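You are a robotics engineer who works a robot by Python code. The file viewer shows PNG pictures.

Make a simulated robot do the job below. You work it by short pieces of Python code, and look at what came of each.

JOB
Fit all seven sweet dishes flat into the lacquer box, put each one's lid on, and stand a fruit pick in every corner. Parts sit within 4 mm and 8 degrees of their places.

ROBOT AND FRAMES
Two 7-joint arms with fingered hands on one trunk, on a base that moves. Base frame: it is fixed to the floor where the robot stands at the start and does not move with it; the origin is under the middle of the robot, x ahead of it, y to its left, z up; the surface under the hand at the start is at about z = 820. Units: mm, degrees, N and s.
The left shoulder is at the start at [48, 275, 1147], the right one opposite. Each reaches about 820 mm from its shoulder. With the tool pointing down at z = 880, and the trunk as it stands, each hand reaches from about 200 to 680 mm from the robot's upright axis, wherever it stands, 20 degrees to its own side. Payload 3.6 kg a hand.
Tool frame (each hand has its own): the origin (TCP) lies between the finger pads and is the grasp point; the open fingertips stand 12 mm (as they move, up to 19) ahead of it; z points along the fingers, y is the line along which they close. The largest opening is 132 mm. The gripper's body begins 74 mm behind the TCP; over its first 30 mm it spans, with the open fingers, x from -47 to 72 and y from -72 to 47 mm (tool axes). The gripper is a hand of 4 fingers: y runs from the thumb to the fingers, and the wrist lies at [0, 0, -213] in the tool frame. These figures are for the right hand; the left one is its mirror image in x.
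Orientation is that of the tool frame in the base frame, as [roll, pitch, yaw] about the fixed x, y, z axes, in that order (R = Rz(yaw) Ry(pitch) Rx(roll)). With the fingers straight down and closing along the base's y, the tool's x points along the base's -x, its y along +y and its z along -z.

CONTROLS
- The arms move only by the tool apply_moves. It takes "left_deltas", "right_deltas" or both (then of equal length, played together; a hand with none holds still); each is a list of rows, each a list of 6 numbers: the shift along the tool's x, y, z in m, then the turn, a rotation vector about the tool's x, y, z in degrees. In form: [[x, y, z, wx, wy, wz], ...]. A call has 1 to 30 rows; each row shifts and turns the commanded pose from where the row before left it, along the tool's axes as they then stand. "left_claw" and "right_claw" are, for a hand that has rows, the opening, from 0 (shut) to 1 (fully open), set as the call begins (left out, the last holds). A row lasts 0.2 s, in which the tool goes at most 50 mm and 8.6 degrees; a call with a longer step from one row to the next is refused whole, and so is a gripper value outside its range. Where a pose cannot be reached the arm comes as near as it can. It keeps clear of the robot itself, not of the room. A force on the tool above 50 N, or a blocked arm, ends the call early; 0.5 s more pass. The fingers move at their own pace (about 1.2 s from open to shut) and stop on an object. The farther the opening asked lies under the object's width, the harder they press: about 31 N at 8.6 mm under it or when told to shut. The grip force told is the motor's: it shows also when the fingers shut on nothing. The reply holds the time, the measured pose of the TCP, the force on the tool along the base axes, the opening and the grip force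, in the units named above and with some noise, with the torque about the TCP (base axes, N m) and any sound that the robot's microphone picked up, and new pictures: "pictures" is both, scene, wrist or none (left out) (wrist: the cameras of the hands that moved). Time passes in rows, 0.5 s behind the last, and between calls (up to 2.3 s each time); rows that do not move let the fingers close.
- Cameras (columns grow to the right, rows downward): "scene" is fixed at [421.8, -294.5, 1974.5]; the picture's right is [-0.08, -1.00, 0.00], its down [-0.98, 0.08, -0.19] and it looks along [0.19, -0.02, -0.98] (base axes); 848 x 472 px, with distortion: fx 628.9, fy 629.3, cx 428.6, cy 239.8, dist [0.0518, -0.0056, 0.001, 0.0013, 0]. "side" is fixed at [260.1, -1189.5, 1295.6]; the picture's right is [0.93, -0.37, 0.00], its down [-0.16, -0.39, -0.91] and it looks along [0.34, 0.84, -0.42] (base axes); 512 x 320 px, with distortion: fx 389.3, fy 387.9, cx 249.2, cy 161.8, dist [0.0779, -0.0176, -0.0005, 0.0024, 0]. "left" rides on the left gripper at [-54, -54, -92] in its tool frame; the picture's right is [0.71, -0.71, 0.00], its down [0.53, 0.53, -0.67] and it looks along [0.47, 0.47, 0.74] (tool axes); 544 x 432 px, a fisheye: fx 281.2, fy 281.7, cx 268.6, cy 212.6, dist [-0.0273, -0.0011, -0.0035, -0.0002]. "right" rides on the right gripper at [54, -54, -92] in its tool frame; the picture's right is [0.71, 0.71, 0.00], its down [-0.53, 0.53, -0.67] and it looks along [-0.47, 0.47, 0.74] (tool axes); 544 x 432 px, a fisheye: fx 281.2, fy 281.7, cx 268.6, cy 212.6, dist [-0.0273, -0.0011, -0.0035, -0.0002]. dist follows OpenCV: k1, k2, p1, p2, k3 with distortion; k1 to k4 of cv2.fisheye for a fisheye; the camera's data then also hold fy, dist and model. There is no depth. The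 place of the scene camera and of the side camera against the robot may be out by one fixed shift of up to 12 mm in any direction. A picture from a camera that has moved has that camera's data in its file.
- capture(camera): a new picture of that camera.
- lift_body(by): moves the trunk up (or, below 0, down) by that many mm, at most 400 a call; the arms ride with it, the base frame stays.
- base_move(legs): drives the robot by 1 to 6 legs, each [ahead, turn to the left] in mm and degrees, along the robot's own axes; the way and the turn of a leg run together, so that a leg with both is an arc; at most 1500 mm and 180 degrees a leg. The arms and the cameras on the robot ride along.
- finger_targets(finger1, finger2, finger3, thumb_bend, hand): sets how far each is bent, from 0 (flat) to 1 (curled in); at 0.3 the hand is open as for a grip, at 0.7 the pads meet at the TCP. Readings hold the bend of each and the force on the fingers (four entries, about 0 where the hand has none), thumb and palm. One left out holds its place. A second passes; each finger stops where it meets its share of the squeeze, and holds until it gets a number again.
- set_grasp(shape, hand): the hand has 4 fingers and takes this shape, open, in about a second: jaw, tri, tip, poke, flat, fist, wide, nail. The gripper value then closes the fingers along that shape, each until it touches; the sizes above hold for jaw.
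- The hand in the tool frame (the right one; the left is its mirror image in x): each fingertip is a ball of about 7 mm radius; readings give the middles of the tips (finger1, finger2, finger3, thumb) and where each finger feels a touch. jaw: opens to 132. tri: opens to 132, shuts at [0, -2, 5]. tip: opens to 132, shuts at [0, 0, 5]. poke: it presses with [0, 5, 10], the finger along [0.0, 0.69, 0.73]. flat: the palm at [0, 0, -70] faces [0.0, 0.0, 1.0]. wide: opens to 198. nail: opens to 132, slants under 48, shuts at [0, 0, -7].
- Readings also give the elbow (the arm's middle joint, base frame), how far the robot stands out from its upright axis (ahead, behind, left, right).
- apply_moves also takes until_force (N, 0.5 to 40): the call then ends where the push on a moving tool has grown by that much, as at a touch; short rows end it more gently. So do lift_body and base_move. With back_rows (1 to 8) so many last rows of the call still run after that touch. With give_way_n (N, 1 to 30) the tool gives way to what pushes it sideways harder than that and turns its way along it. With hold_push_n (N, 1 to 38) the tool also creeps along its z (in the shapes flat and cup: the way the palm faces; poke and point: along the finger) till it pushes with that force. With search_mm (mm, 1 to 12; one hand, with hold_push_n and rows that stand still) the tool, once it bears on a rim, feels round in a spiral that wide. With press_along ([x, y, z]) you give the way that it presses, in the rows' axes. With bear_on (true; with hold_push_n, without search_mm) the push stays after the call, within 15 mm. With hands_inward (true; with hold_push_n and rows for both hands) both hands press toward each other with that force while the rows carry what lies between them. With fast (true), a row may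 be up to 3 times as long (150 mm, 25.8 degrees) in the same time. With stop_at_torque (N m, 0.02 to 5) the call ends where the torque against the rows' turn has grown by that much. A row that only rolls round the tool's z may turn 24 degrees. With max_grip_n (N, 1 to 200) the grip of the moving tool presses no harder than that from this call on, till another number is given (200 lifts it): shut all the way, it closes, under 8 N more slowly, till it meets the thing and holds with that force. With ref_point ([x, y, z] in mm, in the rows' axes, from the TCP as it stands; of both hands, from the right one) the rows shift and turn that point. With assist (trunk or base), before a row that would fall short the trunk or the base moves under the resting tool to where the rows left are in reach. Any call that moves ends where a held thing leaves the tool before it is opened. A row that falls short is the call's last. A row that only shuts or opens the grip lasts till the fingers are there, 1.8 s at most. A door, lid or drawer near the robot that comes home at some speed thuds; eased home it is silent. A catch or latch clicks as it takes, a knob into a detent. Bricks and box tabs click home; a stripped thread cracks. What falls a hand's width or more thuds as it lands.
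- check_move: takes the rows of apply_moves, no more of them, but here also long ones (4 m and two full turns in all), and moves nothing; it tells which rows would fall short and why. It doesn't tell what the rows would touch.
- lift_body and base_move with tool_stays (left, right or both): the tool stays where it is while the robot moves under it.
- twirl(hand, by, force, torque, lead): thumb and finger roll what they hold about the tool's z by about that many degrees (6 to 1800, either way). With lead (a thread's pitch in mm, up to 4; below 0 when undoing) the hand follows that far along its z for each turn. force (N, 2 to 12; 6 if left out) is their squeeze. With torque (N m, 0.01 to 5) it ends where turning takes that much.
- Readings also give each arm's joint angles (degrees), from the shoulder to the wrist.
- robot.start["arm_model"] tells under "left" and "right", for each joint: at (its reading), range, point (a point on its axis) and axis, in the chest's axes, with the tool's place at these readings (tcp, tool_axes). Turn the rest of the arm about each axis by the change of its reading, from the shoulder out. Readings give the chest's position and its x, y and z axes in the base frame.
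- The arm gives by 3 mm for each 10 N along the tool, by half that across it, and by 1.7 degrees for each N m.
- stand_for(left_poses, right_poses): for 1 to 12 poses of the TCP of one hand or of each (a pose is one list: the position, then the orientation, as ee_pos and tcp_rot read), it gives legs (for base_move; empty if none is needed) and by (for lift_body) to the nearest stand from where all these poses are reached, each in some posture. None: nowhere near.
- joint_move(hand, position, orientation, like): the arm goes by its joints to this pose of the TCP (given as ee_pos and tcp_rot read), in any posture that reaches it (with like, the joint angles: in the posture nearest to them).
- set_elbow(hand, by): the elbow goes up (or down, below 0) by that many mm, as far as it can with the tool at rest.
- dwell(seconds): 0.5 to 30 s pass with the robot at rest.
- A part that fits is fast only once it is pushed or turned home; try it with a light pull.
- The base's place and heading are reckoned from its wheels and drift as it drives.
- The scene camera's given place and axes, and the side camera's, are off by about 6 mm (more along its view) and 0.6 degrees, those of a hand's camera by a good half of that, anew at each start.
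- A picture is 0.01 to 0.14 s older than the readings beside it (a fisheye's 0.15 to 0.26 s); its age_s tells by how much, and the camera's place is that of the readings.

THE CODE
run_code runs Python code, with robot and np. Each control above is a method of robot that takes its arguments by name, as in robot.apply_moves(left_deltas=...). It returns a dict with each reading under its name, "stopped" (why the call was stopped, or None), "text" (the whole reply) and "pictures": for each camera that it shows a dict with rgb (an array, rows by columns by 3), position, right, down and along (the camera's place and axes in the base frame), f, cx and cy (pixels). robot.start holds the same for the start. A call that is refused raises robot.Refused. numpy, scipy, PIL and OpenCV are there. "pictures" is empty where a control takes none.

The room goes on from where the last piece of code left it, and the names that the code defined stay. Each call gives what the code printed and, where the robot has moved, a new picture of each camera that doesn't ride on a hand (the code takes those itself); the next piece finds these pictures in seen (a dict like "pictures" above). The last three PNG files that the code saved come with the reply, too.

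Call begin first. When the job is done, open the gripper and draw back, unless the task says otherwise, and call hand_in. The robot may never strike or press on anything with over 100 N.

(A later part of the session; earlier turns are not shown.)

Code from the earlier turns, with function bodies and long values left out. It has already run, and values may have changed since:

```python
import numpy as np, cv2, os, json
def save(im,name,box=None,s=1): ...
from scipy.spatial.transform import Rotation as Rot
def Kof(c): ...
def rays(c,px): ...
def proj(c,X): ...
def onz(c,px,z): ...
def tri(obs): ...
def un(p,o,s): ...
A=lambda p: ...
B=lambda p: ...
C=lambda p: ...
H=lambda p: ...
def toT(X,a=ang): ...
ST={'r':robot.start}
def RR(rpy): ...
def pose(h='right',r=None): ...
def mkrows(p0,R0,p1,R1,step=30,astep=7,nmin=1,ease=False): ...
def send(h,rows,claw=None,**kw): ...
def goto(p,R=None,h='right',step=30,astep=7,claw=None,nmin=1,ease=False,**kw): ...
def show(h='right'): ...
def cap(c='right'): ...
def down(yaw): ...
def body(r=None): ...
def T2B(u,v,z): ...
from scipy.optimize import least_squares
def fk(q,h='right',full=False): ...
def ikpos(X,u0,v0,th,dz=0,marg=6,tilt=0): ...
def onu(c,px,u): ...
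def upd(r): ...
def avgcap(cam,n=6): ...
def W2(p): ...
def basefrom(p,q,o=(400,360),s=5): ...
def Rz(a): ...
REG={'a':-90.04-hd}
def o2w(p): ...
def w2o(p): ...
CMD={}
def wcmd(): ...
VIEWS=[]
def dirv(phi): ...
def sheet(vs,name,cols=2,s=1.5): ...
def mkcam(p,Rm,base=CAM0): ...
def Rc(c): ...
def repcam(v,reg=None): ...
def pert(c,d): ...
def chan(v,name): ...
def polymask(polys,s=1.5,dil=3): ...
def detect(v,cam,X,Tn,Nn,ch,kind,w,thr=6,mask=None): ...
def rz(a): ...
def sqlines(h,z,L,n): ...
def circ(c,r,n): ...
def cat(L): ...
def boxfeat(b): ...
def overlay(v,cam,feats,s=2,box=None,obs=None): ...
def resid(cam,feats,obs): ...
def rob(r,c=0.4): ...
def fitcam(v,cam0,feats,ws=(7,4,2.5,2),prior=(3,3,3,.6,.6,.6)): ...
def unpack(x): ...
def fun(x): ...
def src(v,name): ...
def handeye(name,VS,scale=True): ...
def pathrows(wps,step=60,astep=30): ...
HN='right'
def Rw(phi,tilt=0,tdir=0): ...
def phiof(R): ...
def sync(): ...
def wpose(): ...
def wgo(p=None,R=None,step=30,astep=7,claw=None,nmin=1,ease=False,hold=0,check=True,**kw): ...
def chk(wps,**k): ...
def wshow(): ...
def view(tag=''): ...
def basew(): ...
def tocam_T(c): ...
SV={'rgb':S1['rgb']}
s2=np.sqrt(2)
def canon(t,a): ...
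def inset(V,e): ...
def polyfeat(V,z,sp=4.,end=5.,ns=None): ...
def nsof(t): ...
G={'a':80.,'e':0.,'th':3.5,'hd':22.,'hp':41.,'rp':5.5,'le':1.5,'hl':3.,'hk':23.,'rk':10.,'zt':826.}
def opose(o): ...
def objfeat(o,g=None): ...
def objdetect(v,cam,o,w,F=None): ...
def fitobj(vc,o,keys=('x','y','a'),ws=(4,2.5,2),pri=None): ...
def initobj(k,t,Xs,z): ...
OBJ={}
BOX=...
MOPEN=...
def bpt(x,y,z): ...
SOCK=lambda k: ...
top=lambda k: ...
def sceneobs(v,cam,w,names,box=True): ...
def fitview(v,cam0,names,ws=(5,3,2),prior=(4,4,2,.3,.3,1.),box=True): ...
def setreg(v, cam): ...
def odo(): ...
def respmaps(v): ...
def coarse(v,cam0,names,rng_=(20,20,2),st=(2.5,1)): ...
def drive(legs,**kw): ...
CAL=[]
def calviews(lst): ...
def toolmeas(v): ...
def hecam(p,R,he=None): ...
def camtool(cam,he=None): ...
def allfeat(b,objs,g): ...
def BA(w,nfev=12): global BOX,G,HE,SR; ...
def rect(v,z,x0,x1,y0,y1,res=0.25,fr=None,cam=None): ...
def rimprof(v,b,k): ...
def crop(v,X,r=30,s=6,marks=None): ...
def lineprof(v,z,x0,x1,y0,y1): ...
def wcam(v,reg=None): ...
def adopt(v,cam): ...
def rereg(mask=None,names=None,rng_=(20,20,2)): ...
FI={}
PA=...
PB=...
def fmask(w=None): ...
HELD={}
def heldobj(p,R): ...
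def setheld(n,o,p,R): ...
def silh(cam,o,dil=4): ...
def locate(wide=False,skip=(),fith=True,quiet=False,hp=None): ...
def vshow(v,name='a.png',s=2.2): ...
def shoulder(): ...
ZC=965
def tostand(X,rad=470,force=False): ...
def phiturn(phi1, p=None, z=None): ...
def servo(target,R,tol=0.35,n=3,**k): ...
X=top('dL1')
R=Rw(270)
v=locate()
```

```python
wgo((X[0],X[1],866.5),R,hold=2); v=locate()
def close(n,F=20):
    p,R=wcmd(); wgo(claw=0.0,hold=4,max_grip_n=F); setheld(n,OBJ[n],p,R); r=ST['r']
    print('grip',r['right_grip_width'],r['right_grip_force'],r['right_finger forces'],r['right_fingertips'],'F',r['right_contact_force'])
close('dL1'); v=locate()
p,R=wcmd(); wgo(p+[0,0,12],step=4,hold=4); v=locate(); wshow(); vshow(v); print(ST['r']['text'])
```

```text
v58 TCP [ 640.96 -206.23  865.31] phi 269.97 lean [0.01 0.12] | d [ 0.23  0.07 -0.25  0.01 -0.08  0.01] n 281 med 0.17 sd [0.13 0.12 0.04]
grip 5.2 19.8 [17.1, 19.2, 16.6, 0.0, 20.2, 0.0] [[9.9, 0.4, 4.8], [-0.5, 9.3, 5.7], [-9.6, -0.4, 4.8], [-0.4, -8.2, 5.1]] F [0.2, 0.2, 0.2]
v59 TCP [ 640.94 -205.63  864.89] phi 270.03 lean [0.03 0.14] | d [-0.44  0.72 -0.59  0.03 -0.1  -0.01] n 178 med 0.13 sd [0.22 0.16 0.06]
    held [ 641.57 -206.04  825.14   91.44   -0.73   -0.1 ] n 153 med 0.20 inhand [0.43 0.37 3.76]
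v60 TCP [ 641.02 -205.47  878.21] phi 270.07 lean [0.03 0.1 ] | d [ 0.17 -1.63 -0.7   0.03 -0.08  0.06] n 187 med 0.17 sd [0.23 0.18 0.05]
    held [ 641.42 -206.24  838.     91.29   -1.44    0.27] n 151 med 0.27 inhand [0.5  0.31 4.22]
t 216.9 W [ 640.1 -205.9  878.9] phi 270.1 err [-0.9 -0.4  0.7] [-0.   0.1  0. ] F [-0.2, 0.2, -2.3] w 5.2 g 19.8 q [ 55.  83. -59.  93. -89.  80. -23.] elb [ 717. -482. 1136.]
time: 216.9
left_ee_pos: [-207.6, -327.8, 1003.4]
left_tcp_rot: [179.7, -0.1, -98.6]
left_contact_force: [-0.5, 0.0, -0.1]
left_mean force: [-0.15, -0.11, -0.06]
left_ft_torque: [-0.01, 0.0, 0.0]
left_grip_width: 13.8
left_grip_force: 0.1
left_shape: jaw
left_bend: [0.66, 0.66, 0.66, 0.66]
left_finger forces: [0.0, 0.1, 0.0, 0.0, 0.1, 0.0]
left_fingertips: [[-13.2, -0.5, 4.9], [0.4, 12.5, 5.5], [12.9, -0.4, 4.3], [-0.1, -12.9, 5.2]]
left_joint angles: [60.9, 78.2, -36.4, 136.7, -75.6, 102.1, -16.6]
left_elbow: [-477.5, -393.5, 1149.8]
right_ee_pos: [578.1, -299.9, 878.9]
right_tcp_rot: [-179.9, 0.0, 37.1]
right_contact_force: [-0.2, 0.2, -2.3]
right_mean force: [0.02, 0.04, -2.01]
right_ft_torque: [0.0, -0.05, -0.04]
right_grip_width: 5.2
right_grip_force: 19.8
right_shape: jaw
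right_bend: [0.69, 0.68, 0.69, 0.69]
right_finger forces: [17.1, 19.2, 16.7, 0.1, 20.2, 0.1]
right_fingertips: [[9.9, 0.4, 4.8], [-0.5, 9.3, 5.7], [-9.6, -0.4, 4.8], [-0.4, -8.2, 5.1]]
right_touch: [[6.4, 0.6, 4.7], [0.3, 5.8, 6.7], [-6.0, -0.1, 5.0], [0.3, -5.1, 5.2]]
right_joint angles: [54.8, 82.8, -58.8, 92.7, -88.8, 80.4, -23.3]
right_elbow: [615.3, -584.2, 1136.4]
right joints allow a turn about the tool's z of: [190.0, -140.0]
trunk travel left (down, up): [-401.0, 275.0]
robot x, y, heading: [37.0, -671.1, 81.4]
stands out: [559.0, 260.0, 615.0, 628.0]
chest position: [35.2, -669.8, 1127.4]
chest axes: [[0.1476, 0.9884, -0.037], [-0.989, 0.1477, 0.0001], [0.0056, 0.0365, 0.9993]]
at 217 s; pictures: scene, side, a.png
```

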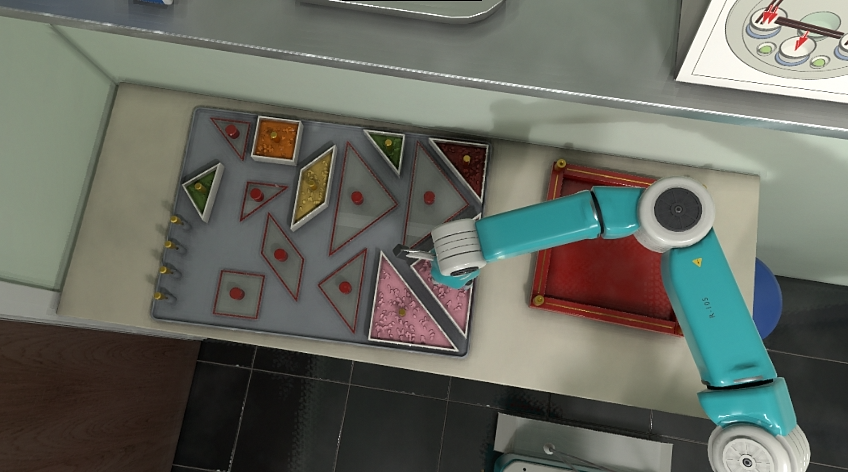

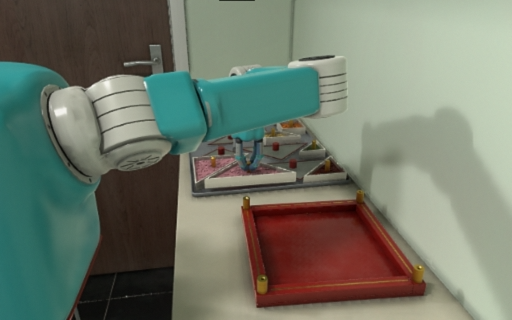

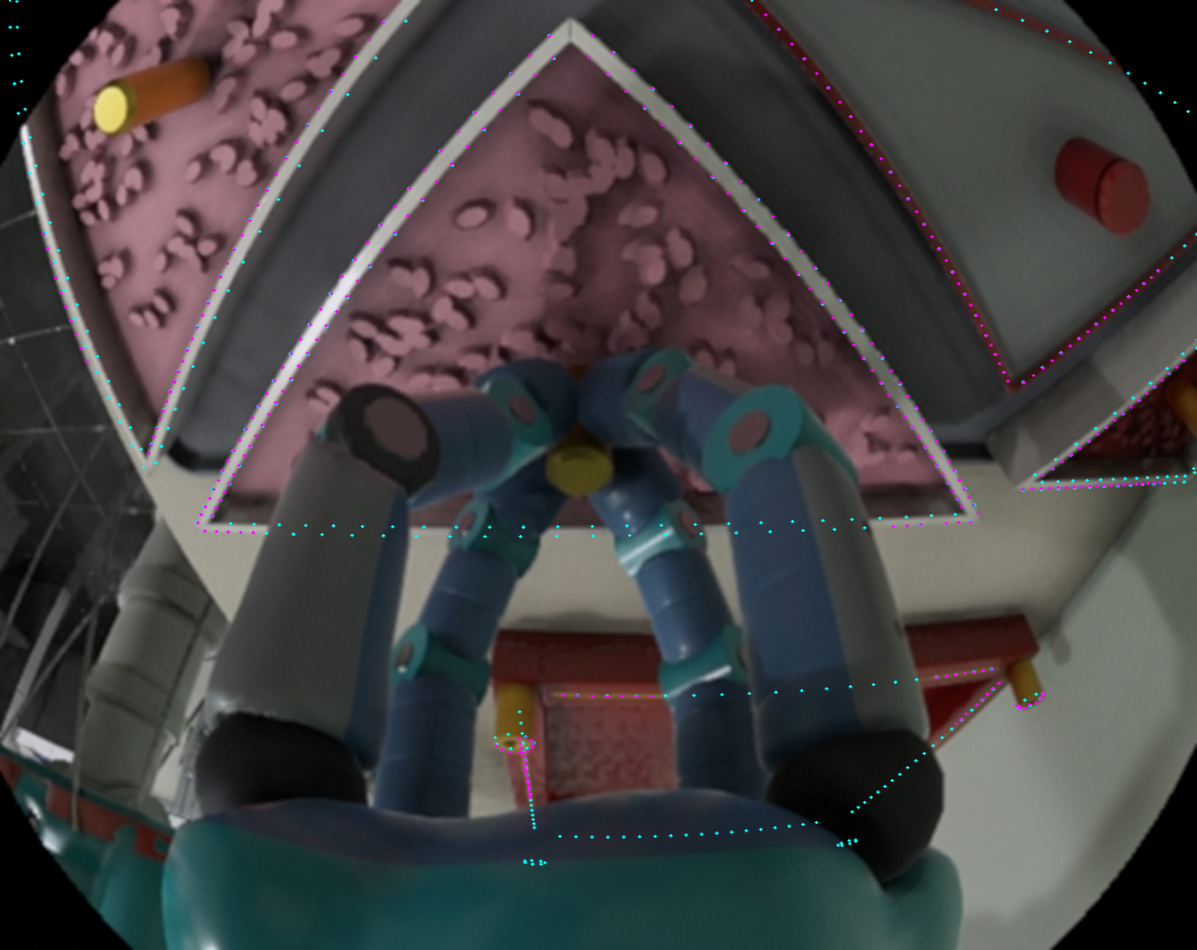

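```python
G['b']=0.
_od=objdetect
def objdetect0(v,cam,o,w,F=None):
    F=F or objfeat(o); obs=[]
    for j,f in enumerate(F):
        q,n,ok,b=detect(v,cam,*f,w,thr=(7 if o['k']=='d' else 3))
        if o['k']=='d':
            d=cam['position']-f[0]; side=(d*f[2]).sum(1)/np.linalg.norm(d,axis=1)
            ok&=(side<-0.0) if j==0 else (side>0.0)
        obs.append((q,n,ok,b))
    return obs
objdetect=objdetect0
# residuals of dish edges against range and viewing side
rec=[]
for v in CAL+VIEWS[52:59]:
    cam=v['cam']
    for k in OBJ:
        if k[0]!='d': continue
        F=objfeat(OBJ[k]); O=objdetect0(v,cam,OBJ[k],2,F)
        for j in (0,1):
            ok=O[j][2]; X=F[j][0][ok]
            if not len(X): continue
            d=cam['position']-X; D=np.linalg.norm(d,axis=1); side=(d*F[j][2][ok]).sum(1)/d[:,2]
            r=((O[j][0][ok]-proj(cam,X))*O[j][1][ok]).sum(1); sc=((proj(cam,X+F[j][2][ok])-proj(cam,X))*O[j][1][ok]).sum(1)
            rec.append(np.c_[np.full(len(X),j),D,side,r,sc])
rec=np.vstack(rec)
for j in (0,1):
    for lo,hi in [(100,150),(150,200),(200,260),(260,330)]:
        out=[]
        for a,b in [(0,.1),(.1,.25),(.25,.5),(.5,.8),(.8,1.3)]:
            m=(rec[:,0]==j)&(rec[:,1]>lo)&(rec[:,1]<hi)&(abs(rec[:,2])>a)&(abs(rec[:,2])<b)
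            out.append('%5.2f(%4d)'%(np.median(rec[m,3]) if m.sum() else np.nan,m.sum()))
        print(j,lo,hi,*out)
v=VIEWS[57]; save(overlay(v,v['cam'],objfeat(OBJ['dL1']),s=10,box=(220,0,330,80)),'a.png')
save(overlay(v,v['cam'],objfeat(OBJ['lLa'])+objfeat(OBJ['dL1'])+objfeat(OBJ['dM']),s=8,box=(400,120,544,250)),'b.png')
```

```text
0 100 150 -0.17(  86)   nan(   0)   nan(   0)   nan(   0)   nan(   0)
0 150 200 -0.18(  38)   nan(   0)   nan(   0)   nan(   0) -0.14(  76)
0 200 260 -0.02( 100) -0.05( 101) -0.06( 219) -0.19(  73) -0.29( 132)
0 260 330  0.08(  41)  0.01(  68) -0.01( 367) -0.01( 328)  0.09( 235)
1 100 150 -0.04(  96)  0.14(  38)  0.11(  40)   nan(   0)   nan(   0)
1 150 200 -0.04(  56)  0.16(  74) -0.02(  28)   nan(   0)   nan(   0)
1 200 260 -0.02(  67) -0.00( 217)  0.03( 230)  0.09(  36)  0.01(  15)
1 260 330 -0.08(  34)  0.00( 108)  0.00( 274)  0.02( 399) -0.01(  90)
at 217 s; pictures: a.png, b.png
```

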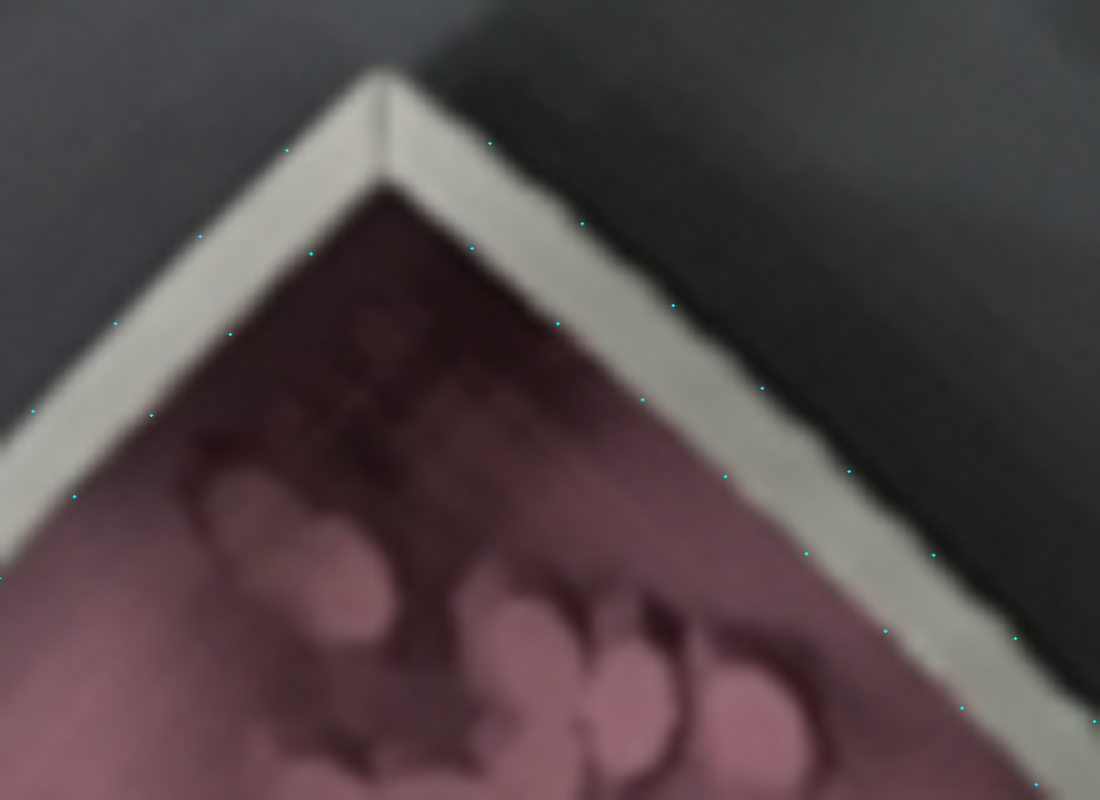

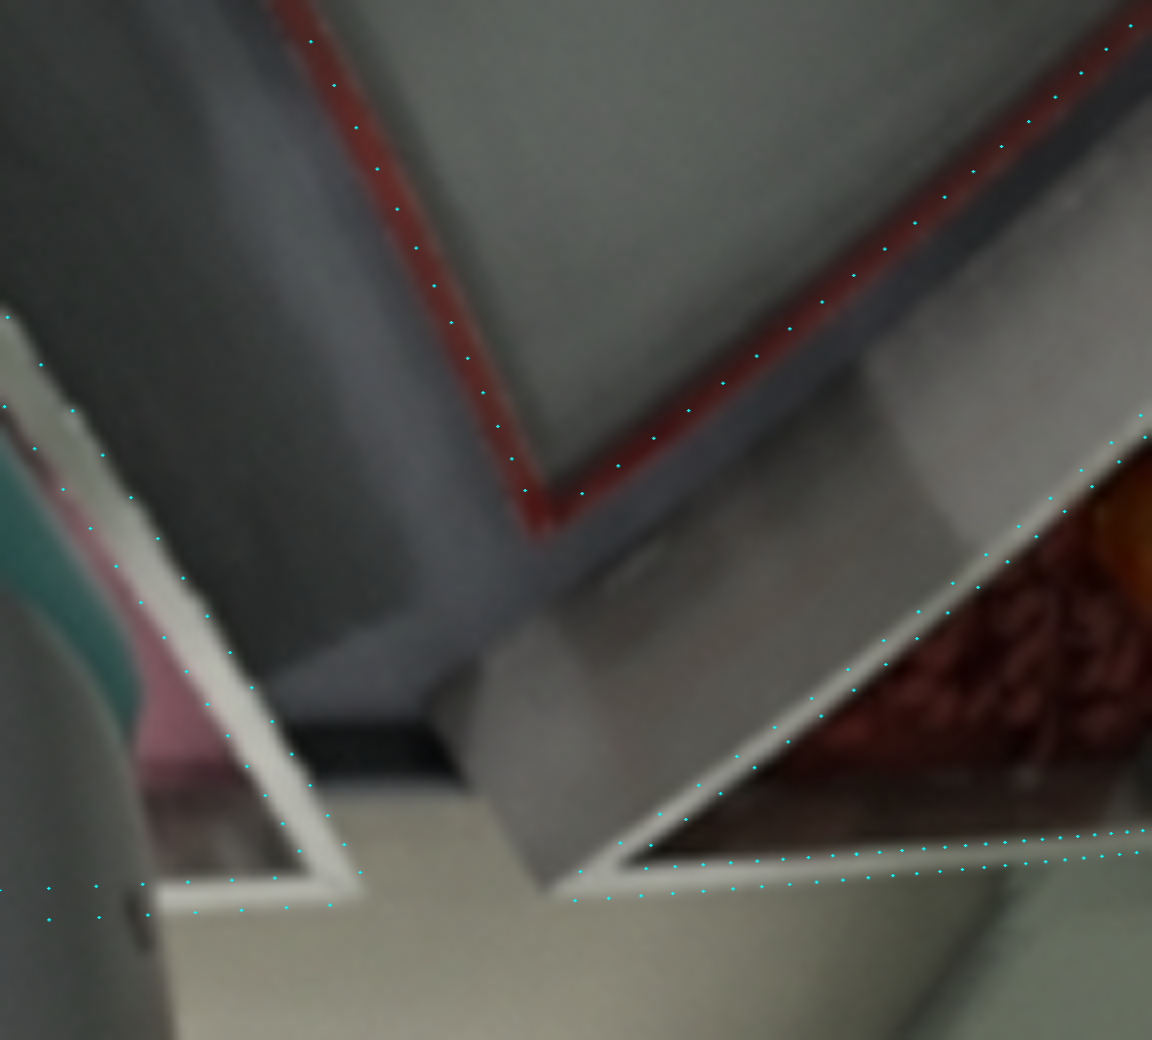

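```python
G.update(e=0.5,th=3.1,b=0.13)
def objdetect(v,cam,o,w,F=None):
    F=F or objfeat(o); obs=[]
    for j,f in enumerate(F):
        q,n,ok,b=detect(v,cam,*f,w,thr=(5 if o['k']=='d' else 3))
        if o['k']=='d':
            d=cam['position']-f[0]; side=(d*f[2]).sum(1)/np.linalg.norm(d,axis=1)
            ok&=(side<0.02) if j==0 else (side>-0.02)
            q=q-n*G['b']*(1 if j==0 else -1)
        obs.append((q,n,ok,b))
    return obs
for i in (57,58,59,60):
    v=dict(VIEWS[i]); v['mask']=fmask(28 if i<59 else 5.2); o=dict(OBJ['dL1']); o['z']+=12.5*(i==60)
    for it in range(2): o,OB,r=fitobj([(v,v['cam'])],o,keys=('x','y','z','a','rx','ry'),ws=(4,2.5),pri={'x':5,'y':5,'z':5,'a':5,'rx':5,'ry':5})
    print(i,np.array([o[k] for k in ('x','y','z','a','rx','ry')]),len(r),np.median(abs(r)))
a,b=VIEWS[58]['rgb'],VIEWS[60]['rgb']; save(np.dstack([a[...,1],b[...,1],b[...,1]]),'a.png',(70,0,470,270),4)
```

```text
57 [ 641.5  -204.25  827.31   91.59    2.58    0.05] 94 0.11053828984462855
58 [ 641.53 -204.23  827.38   91.58    2.68    0.06] 92 0.13198389814617317
59 [ 641.7  -205.03  826.65   91.39    1.56    0.01] 120 0.08059249580014968
60 [ 641.38 -206.42  837.8    91.31   -1.79    0.25] 148 0.18185424922673354
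at 217 s; pictures: a.png
```

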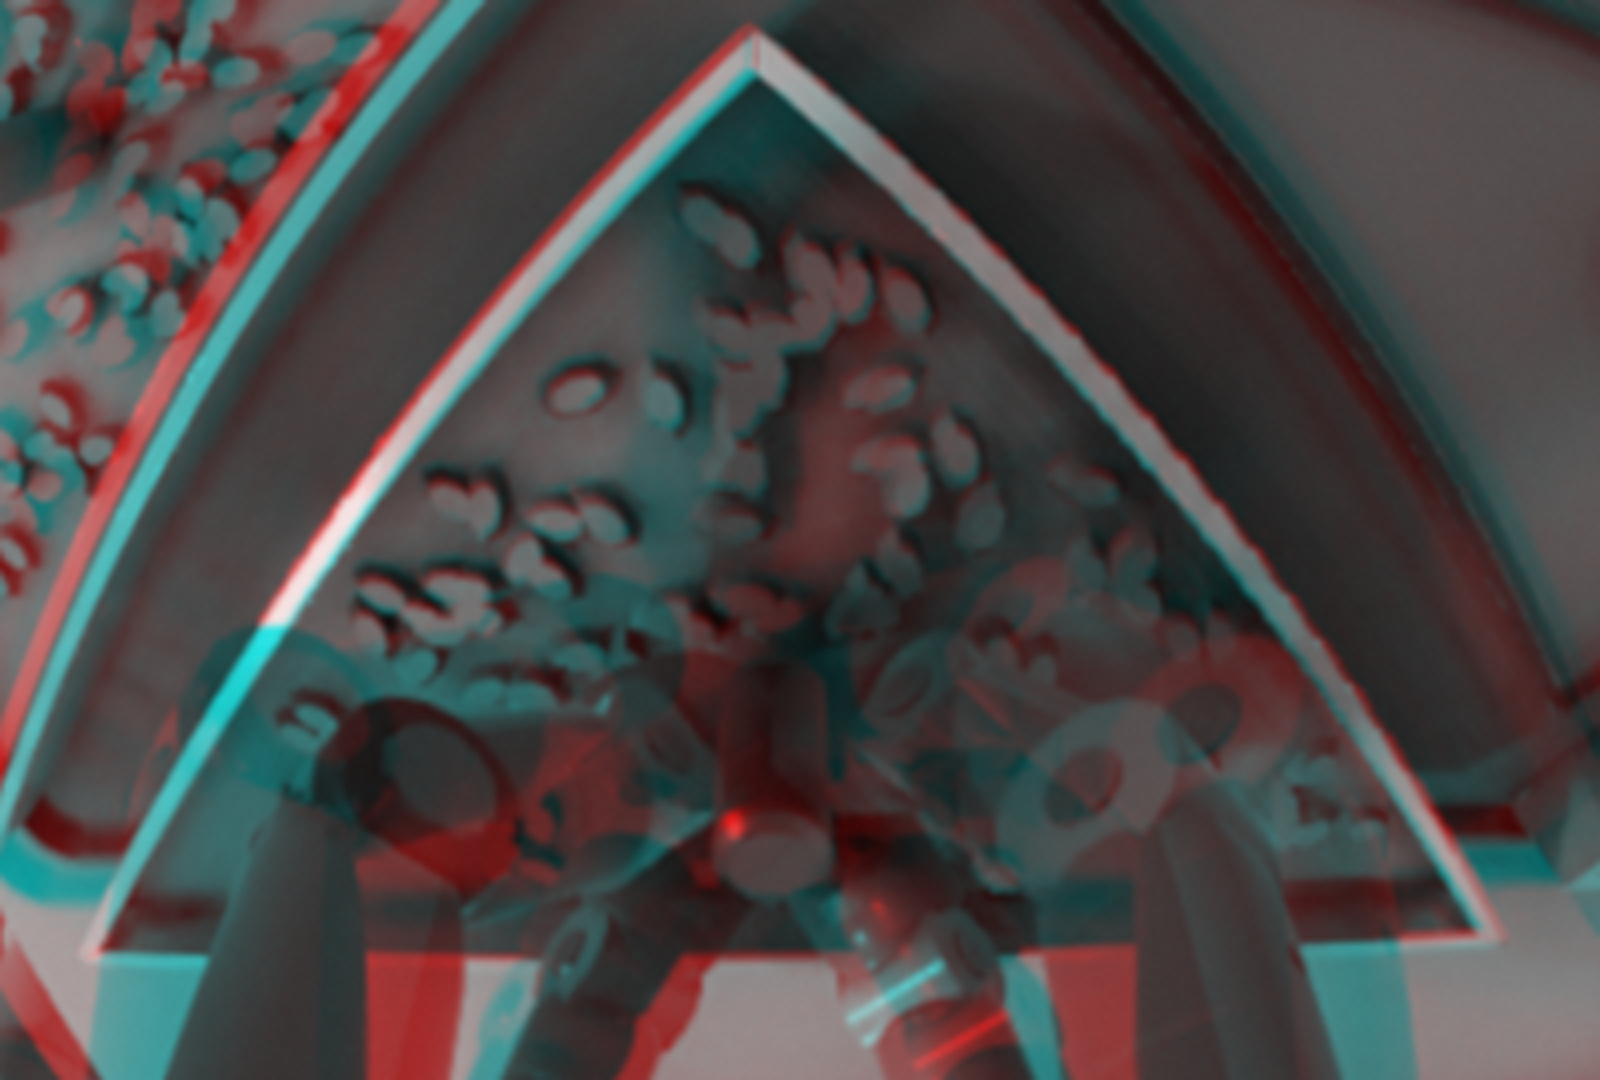

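```python
def locate(wide=False,skip=(),fith=True,quiet=False,hp=None):
    v=view('loc'); fm=fmask(); v['mask']=fm; c0=wcam(v)
    names=[k for k in OBJ if k!=HELD.get('n') and k not in skip]
    if HELD:
        pt,Rt=camtool(c0); ho=heldobj(pt,Rt)
        if fith:
            keep=dict(HELD); HELD.update(HELD['ref']); hr_=heldobj(pt,Rt); HELD.update(keep)
            ho.update(z=hr_['z'],rx=hr_['rx'],ry=hr_['ry'])
            ho,OB,hr=fitobj([(v,c0)],ho,keys=('x','y','z','a','rx','ry'),ws=(5,3,2),pri=hp or {'x':1.5,'y':1.5,'z':.25,'a':2,'rx':.08,'ry':.08}); setheld(HELD['n'],ho,pt,Rt); v['hO']=OB[0]
        v['mask']=fm|silh(c0,ho)
    b=None
    if wide: c0,b=coarse(v,c0,names,(18,18,2))
    cam,d,r=fitview(v,c0,names,ws=(5,3,2) if wide else (4,2.5,2),prior=(4,4,.6,.08,.08,1.) if wide else (1.5,1.5,.6,.08,.08,.3))
    p,R=adopt(v,cam); zt=R.apply([0,0,1]); s='v%d TCP %s phi %.2f lean %s | %sd %s n %d med %.2f sd %s'%(v['i'],p,phiof(R),np.degrees(zt[:2]),('coarse %s '%b.round(1) if wide else ''),d[[0,1,2,5]],len(r),np.median(abs(r)),np.sqrt(np.diag(v['cov']))[[0,1,5]])
    if HELD:
        v['ho']=heldobj(p,R)
        if fith: s+='\n    held %s n %d med %.2f inhand %s'%(np.array([v['ho'][k] for k in ('x','y','z','a','rx','ry')]),len(hr),np.median(abs(hr)),R.inv().apply(opose(v['ho'])[0]@[0,0,36 if ho['k']=='d' else 18]+opose(v['ho'])[1]-p))
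    if not quiet: print(s)
    return v
def anchor(n,p,R,sag=0.0):
    o=dict(OBJ[n]); o['z']-=sag; setheld(n,o,p,R); HELD['ref']={'p':HELD['p'].copy(),'R':HELD['R']}
anchor('dL1',*VIEWS[59]['tool'],sag=0.3)
hq=G['a']/s2
SLOT={'Lfar':('L',(4/3,0),180,(.6,.5)),'Lleft':('L',(0,4/3),270,(.5,.6)),'M':('M',(-4/3,-4/3),225,(-.6,-.6)),'P':('P',(.5,-1.5),0,(.5,-.6)),
      'Smid':('S',(0,-2/3),90,(.3,-.1)),'Q':('Q',(-1,0),45,(-.2,.1)),'Sedge':('S',(-5/3,1),0,(-.6,.5))}
def slot(k,off=(0,0)):
    t,c,a,sh=SLOT[k]; X=bpt(c[0]*hq+sh[0]+off[0],c[1]*hq+sh[1]+off[1],0); return {'k':'d','t':t,'x':X[0],'y':X[1],'a':a+BOX['a'],'z':ZB}
ZB=824.
def outline(o,e=None): Q,t=opose(o); V=inset(canon(o['t'],G['a']),G['e'] if e is None else e); return (np.c_[V,np.zeros(len(V))]@Q.T+t)
def tobox(X): return (np.array(X)-[BOX['x'],BOX['y'],0])@rz(BOX['a'])
im=np.zeros((600,600,3),np.uint8)
for k in SLOT:
    V=tobox(outline(slot(k)))[:,:2]; cv2.polylines(im,[np.round(300-V[:,::-1]*2.4).astype(np.int32)],True,(255,255,255),1); cv2.putText(im,k,tuple(np.round(300-V.mean(0)[::-1]*2.4).astype(int).tolist()),0,.5,(0,255,255))
cv2.rectangle(im,(int(300-117*2.4),)*2,(int(300+117*2.4),)*2,(255,0,0)); save(im,'b.png')
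v=locate()
p,R=wcmd(); wgo((p[0],p[1],ZC),step=15,ease=True)
phiturn(356,(690,-270,ZC)); v=locate(); wshow()
T1=slot('Lfar'); tostand((T1['x'],T1['y'])); v=locate(wide=True); wshow(); print(basew()); vshow(v)
```

```text
v61 TCP [ 641.08 -205.53  878.16] phi 270.05 lean [0.03 0.1 ] | d [-0.05 -0.1  -0.75 -0.02] n 192 med 0.18 sd [0.23 0.18 0.05]
    held [ 641.56 -205.62  838.86   91.3    -0.05    0.11] n 153 med 0.26 inhand [0.34 0.43 3.31]
v62 TCP [ 689.3  -269.35  965.17] phi 355.35 lean [-0.2  -0.45] | d [-0.06  2.06  0.48 -0.49] n 372 med 0.09 sd [0.24 0.23 0.03]
    held [ 689.36 -269.18  925.91  176.55   -0.61    0.07] n 153 med 0.09 inhand [0.36 0.46 3.26]
t 223.0 W [ 689.1 -269.5  964.8] phi 355.3 err [-0.2 -0.1 -0.4] [ 0.2 -0.  -0. ] F [0.1, -0.3, -2.1] w 5.2 g 20.0 q [  51.  100.  -51.  100.  -78.   85. -116.] elb [ 735. -555. 1200.]
v63 TCP [ 688.68 -436.52  964.53] phi 355.65 lean [-0.12 -0.39] | coarse [123.5   2.    2.    0.   40.7] d [-0.17 -2.56 -0.38  0.48] n 363 med 0.13 sd [0.25 0.28 0.03]
    held [ 688.79 -436.31  925.45  176.8    -0.56   -0.02] n 151 med 0.07 inhand [0.38 0.46 3.07]
t 225.3 W [ 688.9 -437.7  964.7] phi 355.7 err [ 0.2 -1.2  0.2] [-0.  -0.1  0. ] F [0.2, 0.0, -1.6] w 5.2 g 19.9 q [  51.  100.  -51.  100.  -78.   85. -116.] elb [ 733. -722. 1201.]
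[ 155.45 -823.8    89.28]
at 225 s; pictures: scene, side, b.png, a.png
```

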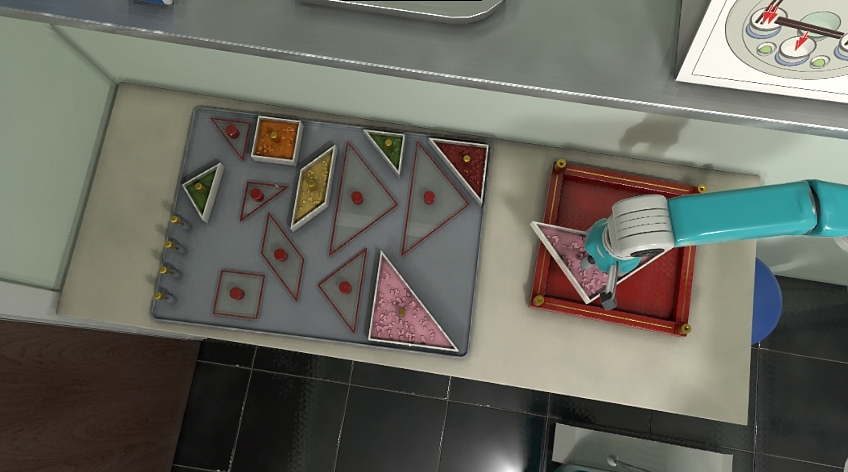

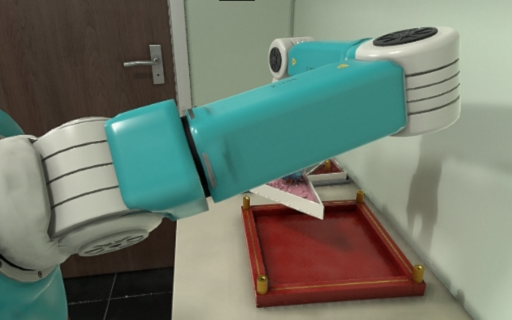

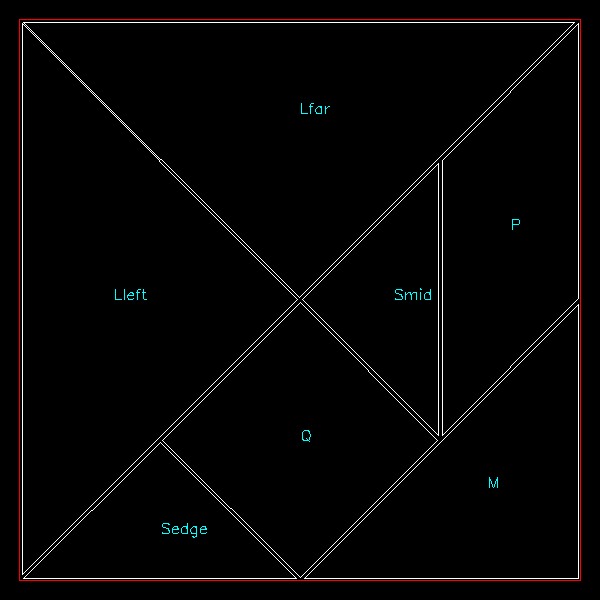

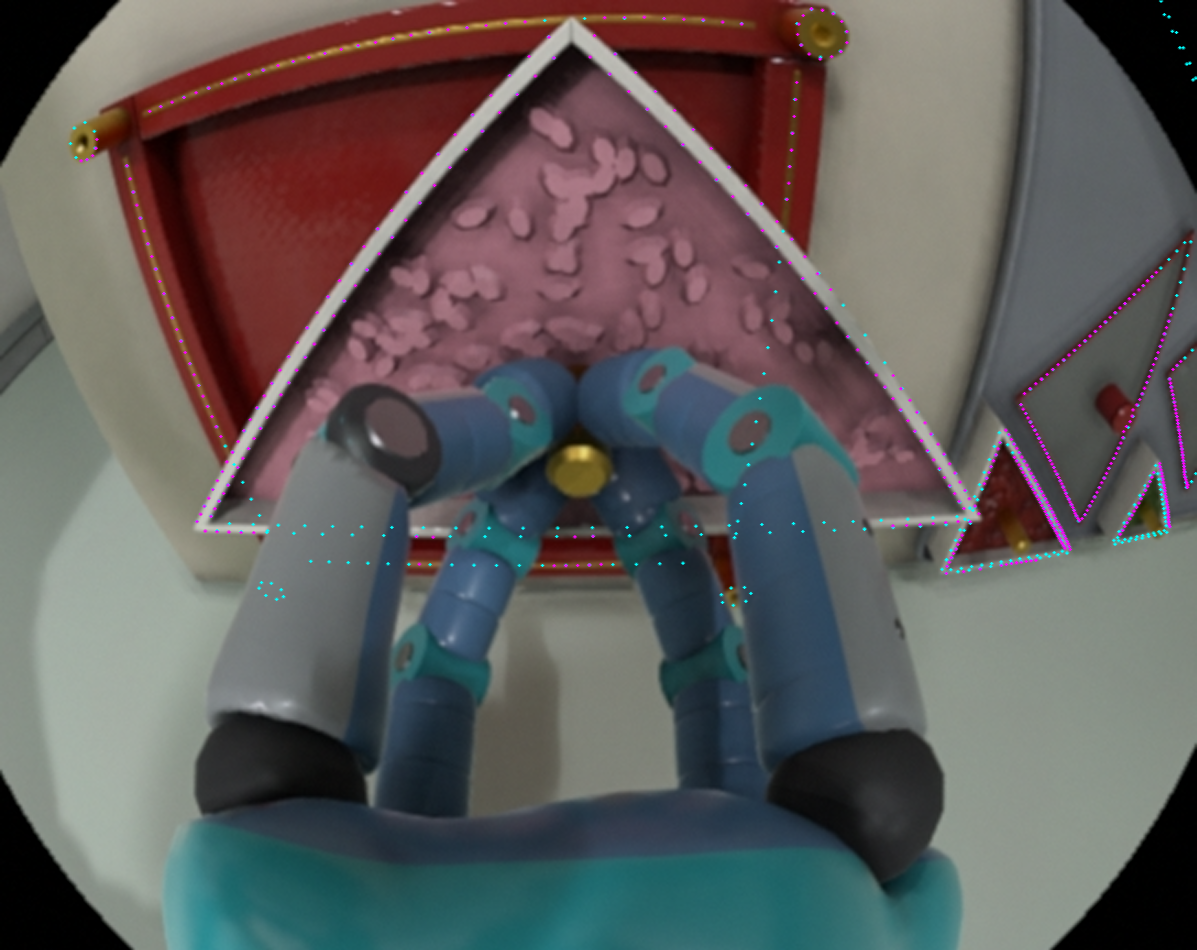

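```python
def toolfor(o):
    Q,t=opose(o); R=Rot.from_matrix(Q)*HELD['R'].inv(); return t-R.apply(HELD['p']),R
def herr(v,o):
    h=v['ho']; return np.array([o['x']-h['x'],o['y']-h['y'],o['z']-h['z'],(o['a']-h['a']+180)%360-180,-h['rx'],-h['ry']])
def oservo(o,tol=0.3,n=4,atol=0.15,v=None,guard=None,**k):
    v=v or locate(quiet=True,**k)
    for i in range(n+1):
        e=herr(v,o); print('  v%d err'%v['i'],e,'sd',np.sqrt(np.diag(v['cov']))[[0,1,5]],'F',ST['r'].get('right_mean force'))
        if i==n or (np.linalg.norm(e[:2])<tol and abs(e[2])<1.0 and abs(e[3])<atol and np.abs(e[4:]).max()<0.35): break
        p,R=toolfor(o); kw={'until_force':guard} if guard else {}
        wgo(p,R,hold=3,**kw); v=locate(quiet=True,**k)
    return v
def at(o,dz=0,off=(0,0)):
    d=rz(BOX['a'])@[off[0],off[1],0]; return {**o,'x':o['x']+d[0],'y':o['y']+d[1],'z':o['z']+dz}
T1=slot('Lfar')
wgo(*toolfor(at(T1,56,(-5,-.5))),ease=True,hold=2); v=oservo(at(T1,56,(-5,-.5)),tol=.8,atol=.3)
wgo(*toolfor(at(T1,29,(-4,-.5))),step=6,until_force=4); v=oservo(at(T1,29,(-4,-.5))); wshow(); vshow(v)
```

```text
v64 err [-0.49  0.06  0.69  0.12  0.2  -0.23] sd [0.76 0.33 0.13] F [-0.09, -0.06, -1.84]
  v65 err [ 0.47 -0.99  0.46  0.15 -0.29  0.18] sd [0.35 0.34 0.08] F None
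  v66 err [ 0.12  0.69 -0.3  -0.34  0.23  0.18] sd [0.35 0.35 0.09] F [0.06, 0.08, -1.97]
  v67 err [ 0.46 -0.31  0.25  0.15 -0.12 -0.38] sd [0.35 0.35 0.09] F [0.07, -0.05, -2.01]
  v68 err [-0.32  0.2  -0.28  0.13 -0.2   0.09] sd [0.36 0.35 0.09] F [-0.03, -0.06, -2.3]
  v69 err [-0.37  1.14  0.49 -0.4   0.32  0.23] sd [0.36 0.35 0.09] F [0.17, -0.11, -2.18]
t 234.8 W [ 810.9 -500.6  891.4] phi 357.1 err [ 0.4 -1.1 -0.4] [ 0. -0.  0.] F [0.1, -0.1, -2.4] w 4.0 g 20.2 q [  36.  108.  -59.   88.  -70.   66. -142.] elb [ 738. -759. 1215.]
at 235 s; pictures: scene, side, a.png
```

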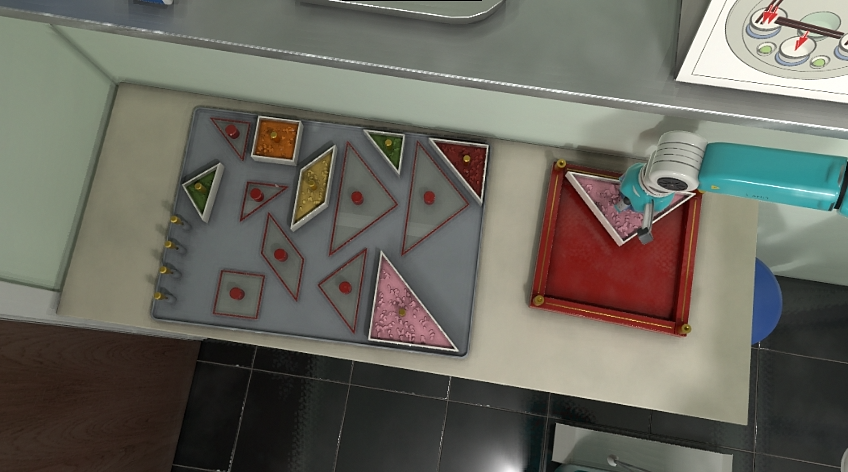

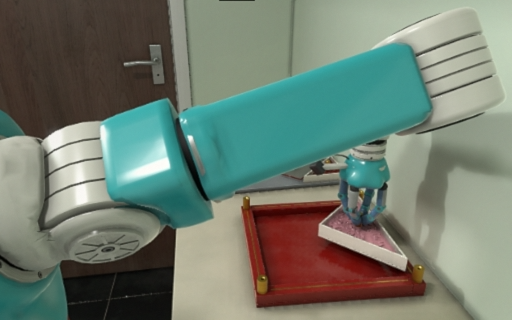

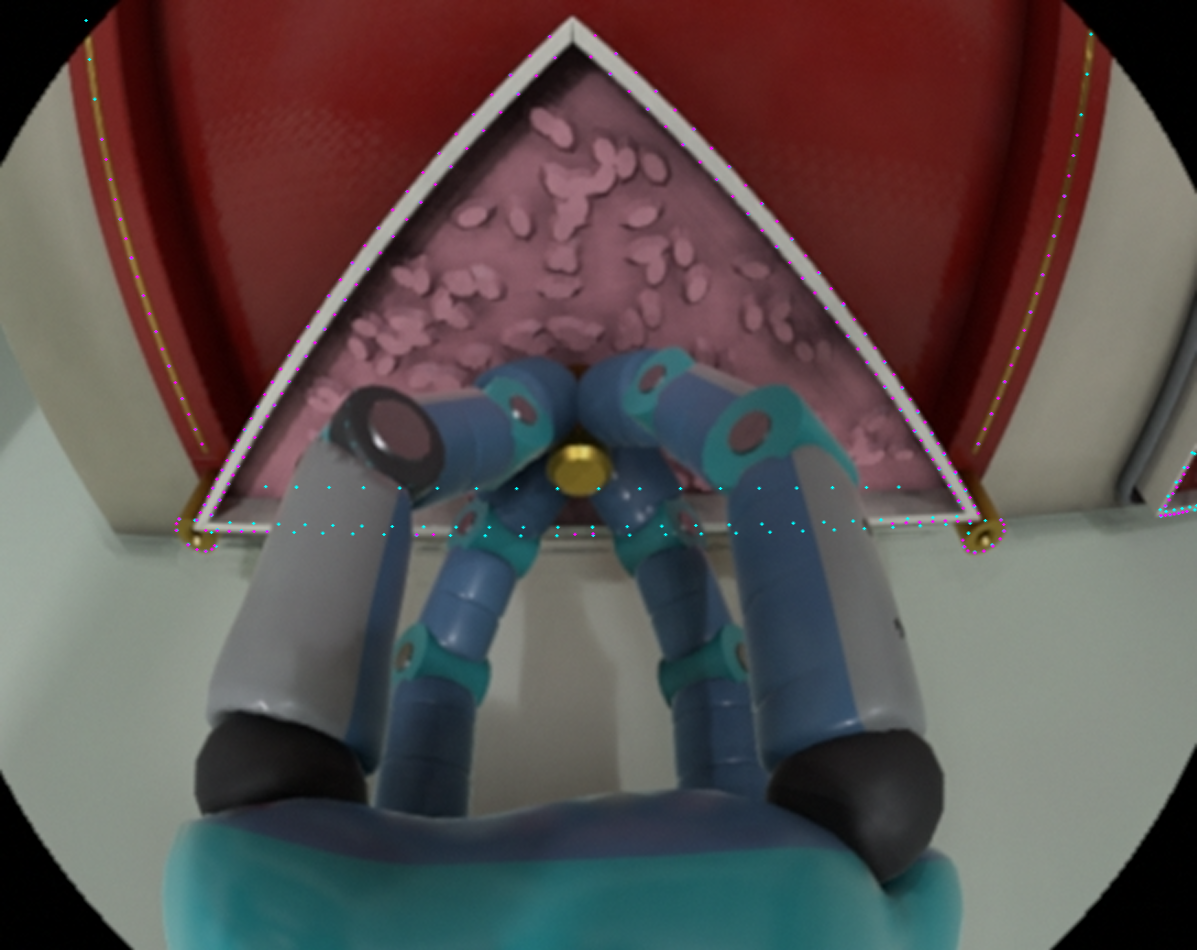

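```python
Tt=at(T1,29,(-4,-.5))
def probe(tag):
    v=locate(quiet=True); print(tag,herr(v,Tt),'ee',ST['r']['right_ee_pos'],'q',ST['r']['right_joint angles'],'chest',ST['r']['chest position']); return v
probe('none')
upd(robot.dwell(seconds=1)); probe('dwell')
for i in range(2): wgo(hold=2); probe('zero')
for d in [(0,.3,0),(0,.3,0),(0,.3,0),(0,.3,0),(0,-.3,0),(0,-.3,0),(0,-.3,0),(.3,0,0),(.3,0,0),(-.3,0,0),(-.3,0,0),(0,0,1),(0,0,1),(0,0,-1),(0,0,-1)]:
    p,R=wcmd(); wgo(p+d,hold=2); probe(str(d))
```

```text
none [-0.43  1.17  0.47 -0.43  0.31  0.23] ee [706.3, -616.6, 891.4] q [35.6, 107.6, -58.9, 88.1, -70.1, 66.5, -142.2] chest [10.5, -834.0, 1126.5]
dwell [-0.68  0.21  0.57 -0.14  0.27  0.18] ee [706.3, -616.7, 891.3] q [35.5, 107.6, -59.0, 88.1, -70.1, 66.5, -142.2] chest [10.5, -834.0, 1126.5]
zero [-0.7   0.21  0.46 -0.12  0.28  0.21] ee [706.3, -616.7, 891.4] q [35.5, 107.6, -59.0, 88.1, -70.1, 66.5, -142.2] chest [10.5, -834.0, 1126.5]
zero [-0.67  0.19  0.51 -0.12  0.28  0.21] ee [706.3, -616.7, 891.3] q [35.5, 107.6, -59.0, 88.1, -70.1, 66.5, -142.2] chest [10.5, -834.0, 1126.5]
(0, 0.3, 0) [ 0.14 -0.33 -0.14 -0.11  0.26  0.13] ee [705.2, -615.1, 893.5] q [35.6, 107.6, -58.9, 88.2, -70.1, 66.6, -142.0] chest [10.5, -834.0, 1126.5]
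(0, 0.3, 0) [ 0.16 -0.27 -0.1  -0.11  0.24  0.13] ee [705.2, -615.1, 893.5] q [35.6, 107.6, -58.9, 88.2, -70.1, 66.6, -142.0] chest [10.5, -834.0, 1126.5]
(0, 0.3, 0) [ 0.05 -0.97  0.41 -0.11  0.24  0.14] ee [706.2, -614.6, 892.8] q [35.7, 107.4, -58.9, 88.0, -70.2, 66.6, -142.0] chest [10.5, -834.0, 1126.5]
(0, 0.3, 0) [-0.03 -0.93  0.34 -0.08  0.29  0.19] ee [706.3, -614.7, 892.8] q [35.7, 107.4, -58.9, 88.0, -70.2, 66.6, -142.0] chest [10.5, -834.0, 1126.5]
(0, -0.3, 0) [ 0.02 -0.96  0.34 -0.07  0.29  0.18] ee [706.3, -614.7, 892.8] q [35.7, 107.4, -58.9, 88.0, -70.2, 66.6, -142.0] chest [10.5, -834.0, 1126.5]
(0, -0.3, 0) [ 0.   -0.95  0.36 -0.08  0.29  0.18] ee [706.3, -614.7, 892.8] q [35.7, 107.4, -58.9, 88.0, -70.2, 66.6, -142.0] chest [10.5, -834.0, 1126.5]
(0, -0.3, 0) [-0.22 -0.5   0.06 -0.04  0.31  0.17] ee [705.4, -614.4, 892.8] q [35.6, 107.5, -58.9, 88.0, -70.1, 66.7, -142.1] chest [10.5, -834.0, 1126.5]
(0.3, 0, 0) [-0.24 -0.53  0.09 -0.05  0.3   0.17] ee [705.3, -614.3, 892.8] q [35.6, 107.5, -58.9, 88.0, -70.1, 66.7, -142.1] chest [10.5, -834.0, 1126.5]
(0.3, 0, 0) [-0.6  -0.03  0.6  -0.08  0.27  0.14] ee [705.6, -614.8, 892.3] q [35.6, 107.5, -58.9, 88.0, -70.1, 66.5, -142.1] chest [10.5, -834.0, 1126.5]
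(-0.3, 0, 0) [-0.62 -0.1   0.39 -0.09  0.26  0.15] ee [705.6, -614.8, 892.3] q [35.6, 107.5, -58.9, 88.0, -70.1, 66.6, -142.1] chest [10.5, -834.0, 1126.5]
(-0.3, 0, 0) [-0.56 -0.1   0.41 -0.1   0.26  0.15] ee [705.6, -614.8, 892.3] q [35.6, 107.5, -58.9, 88.0, -70.1, 66.6, -142.1] chest [10.5, -834.0, 1126.5]
(0, 0, 1) [-0.14 -0.12 -0.71 -0.12  0.22  0.14] ee [706.1, -616.3, 893.8] q [35.6, 107.6, -58.8, 88.1, -70.1, 66.7, -142.0] chest [10.5, -834.0, 1126.5]
(0, 0, 1) [-0.6  -0.17 -1.7  -0.11  0.22  0.12] ee [706.1, -616.7, 894.5] q [35.7, 107.7, -58.8, 88.0, -70.0, 66.8, -142.2] chest [10.5, -834.0, 1126.5]
(0, 0, -1) [-0.58 -0.09 -0.6  -0.06  0.3   0.16] ee [705.9, -616.0, 893.0] q [35.6, 107.6, -58.8, 88.1, -70.1, 66.7, -142.1] chest [10.5, -834.0, 1126.5]
(0, 0, -1) [ 0.03 -0.07  0.29 -0.08  0.26  0.18] ee [705.3, -615.5, 892.4] q [35.5, 107.5, -58.8, 88.2, -70.1, 66.6, -142.0] chest [10.5, -834.0, 1126.5]
at 254 s; pictures: scene, side
```

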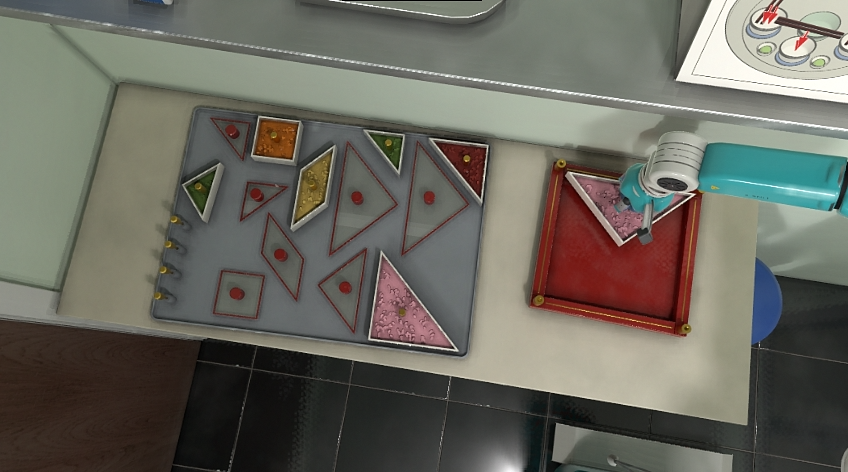

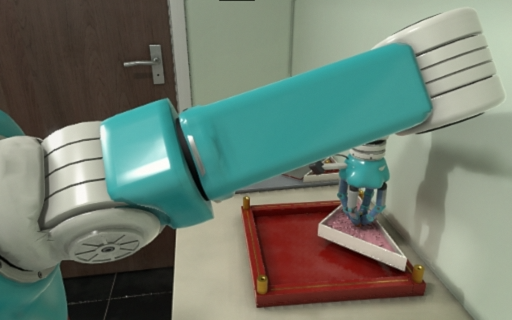

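```python
def view(tag=''):
    upd(robot.dwell(seconds=0.5)); c=cap(HN); r=ST['r']
    v={'tag':tag,'c':c,'rgb':c['rgb'],'ee':pose(HN),'cmd':(CMD['p'].copy(),CMD['R']),'r':{k:r[k] for k in r if k not in('text','pictures')},'reg':dict(REG),'i':len(VIEWS)}
    VIEWS.append(v)
    if len(VIEWS)>70: VIEWS[-8].pop('_ch',None)
    return v
def fitview(v,cam0,names,ws=(5,3,2),prior=(4,4,2,.3,.3,1.),box=True):
    d=np.zeros(6)
    for w in ws:
        F,O=sceneobs(v,pert(cam0,d),w,names,box)
        X=np.vstack([f[0][o[2]] for f,o in zip(F,O)]);q=np.vstack([o[0][o[2]] for o in O]);n=np.vstack([o[1][o[2]] for o in O])
        dd=X-cam0['position']; wt=np.where(np.hypot(dd[:,0],dd[:,1])<1.5*-dd[:,2],1,0.4)
        rs=lambda d:((proj(pert(cam0,d),X)-q)*n).sum(1)
        s=least_squares(lambda d:np.r_[wt*rob(rs(d),max(0.4,w/5))/0.45,d/np.array(prior)],d,x_scale=[1,1,1,.2,.2,.2]); d=s.x
    v['cam']=pert(cam0,d); v['F'],v['O']=F,O; v['d']=d; v['cov']=np.linalg.inv(s.jac.T@s.jac); return v['cam'],d,rs(d)
v=oservo(Tt,tol=0.45,atol=.2,n=2)
wgo(*toolfor(at(T1,14,(-4,-.5))),step=3,until_force=3); v=locate(); print(herr(v,at(T1,14,(-4,-.5))),ST['r']['right_mean force'])
if ST['ok']:
    wgo(*toolfor(at(T1,5,(-4,-.5))),step=3,until_force=3); v=locate(); print(herr(v,at(T1,5,(-4,-.5))),ST['r']['right_mean force'])
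vshow(v)
```

```text
v89 err [ 0.07 -0.16  0.3  -0.11  0.25  0.14] sd [0.44 0.34 0.09] F [-0.23, -0.19, -2.6]
v90 TCP [ 811.23 -499.    877.01] phi 356.88 lean [-0.05  0.34] | d [-0.24 -0.67 -1.01  0.03] n 65 med 0.09 sd [0.42 0.35 0.1 ]
    held [ 811.3  -498.29  837.65  177.92    0.19   -0.07] n 157 med 0.09 inhand [0.4  0.4  3.36]
[-0.92  0.41  0.35 -0.12 -0.19  0.07] [0.04, -0.16, -1.94]
v91 TCP [ 809.68 -498.77  868.56] phi 356.92 lean [-0.09  0.34] | d [ 0.7  -0.08 -1.7   0.03] n 67 med 0.09 sd [0.28 0.37 0.1 ]
    held [ 809.74 -498.08  829.35  177.95    0.18   -0.04] n 157 med 0.09 inhand [0.4  0.4  3.21]
[ 0.65  0.21 -0.35 -0.15 -0.18  0.04] [0.04, -0.29, -1.81]
at 259 s; pictures: scene, side, a.png
```

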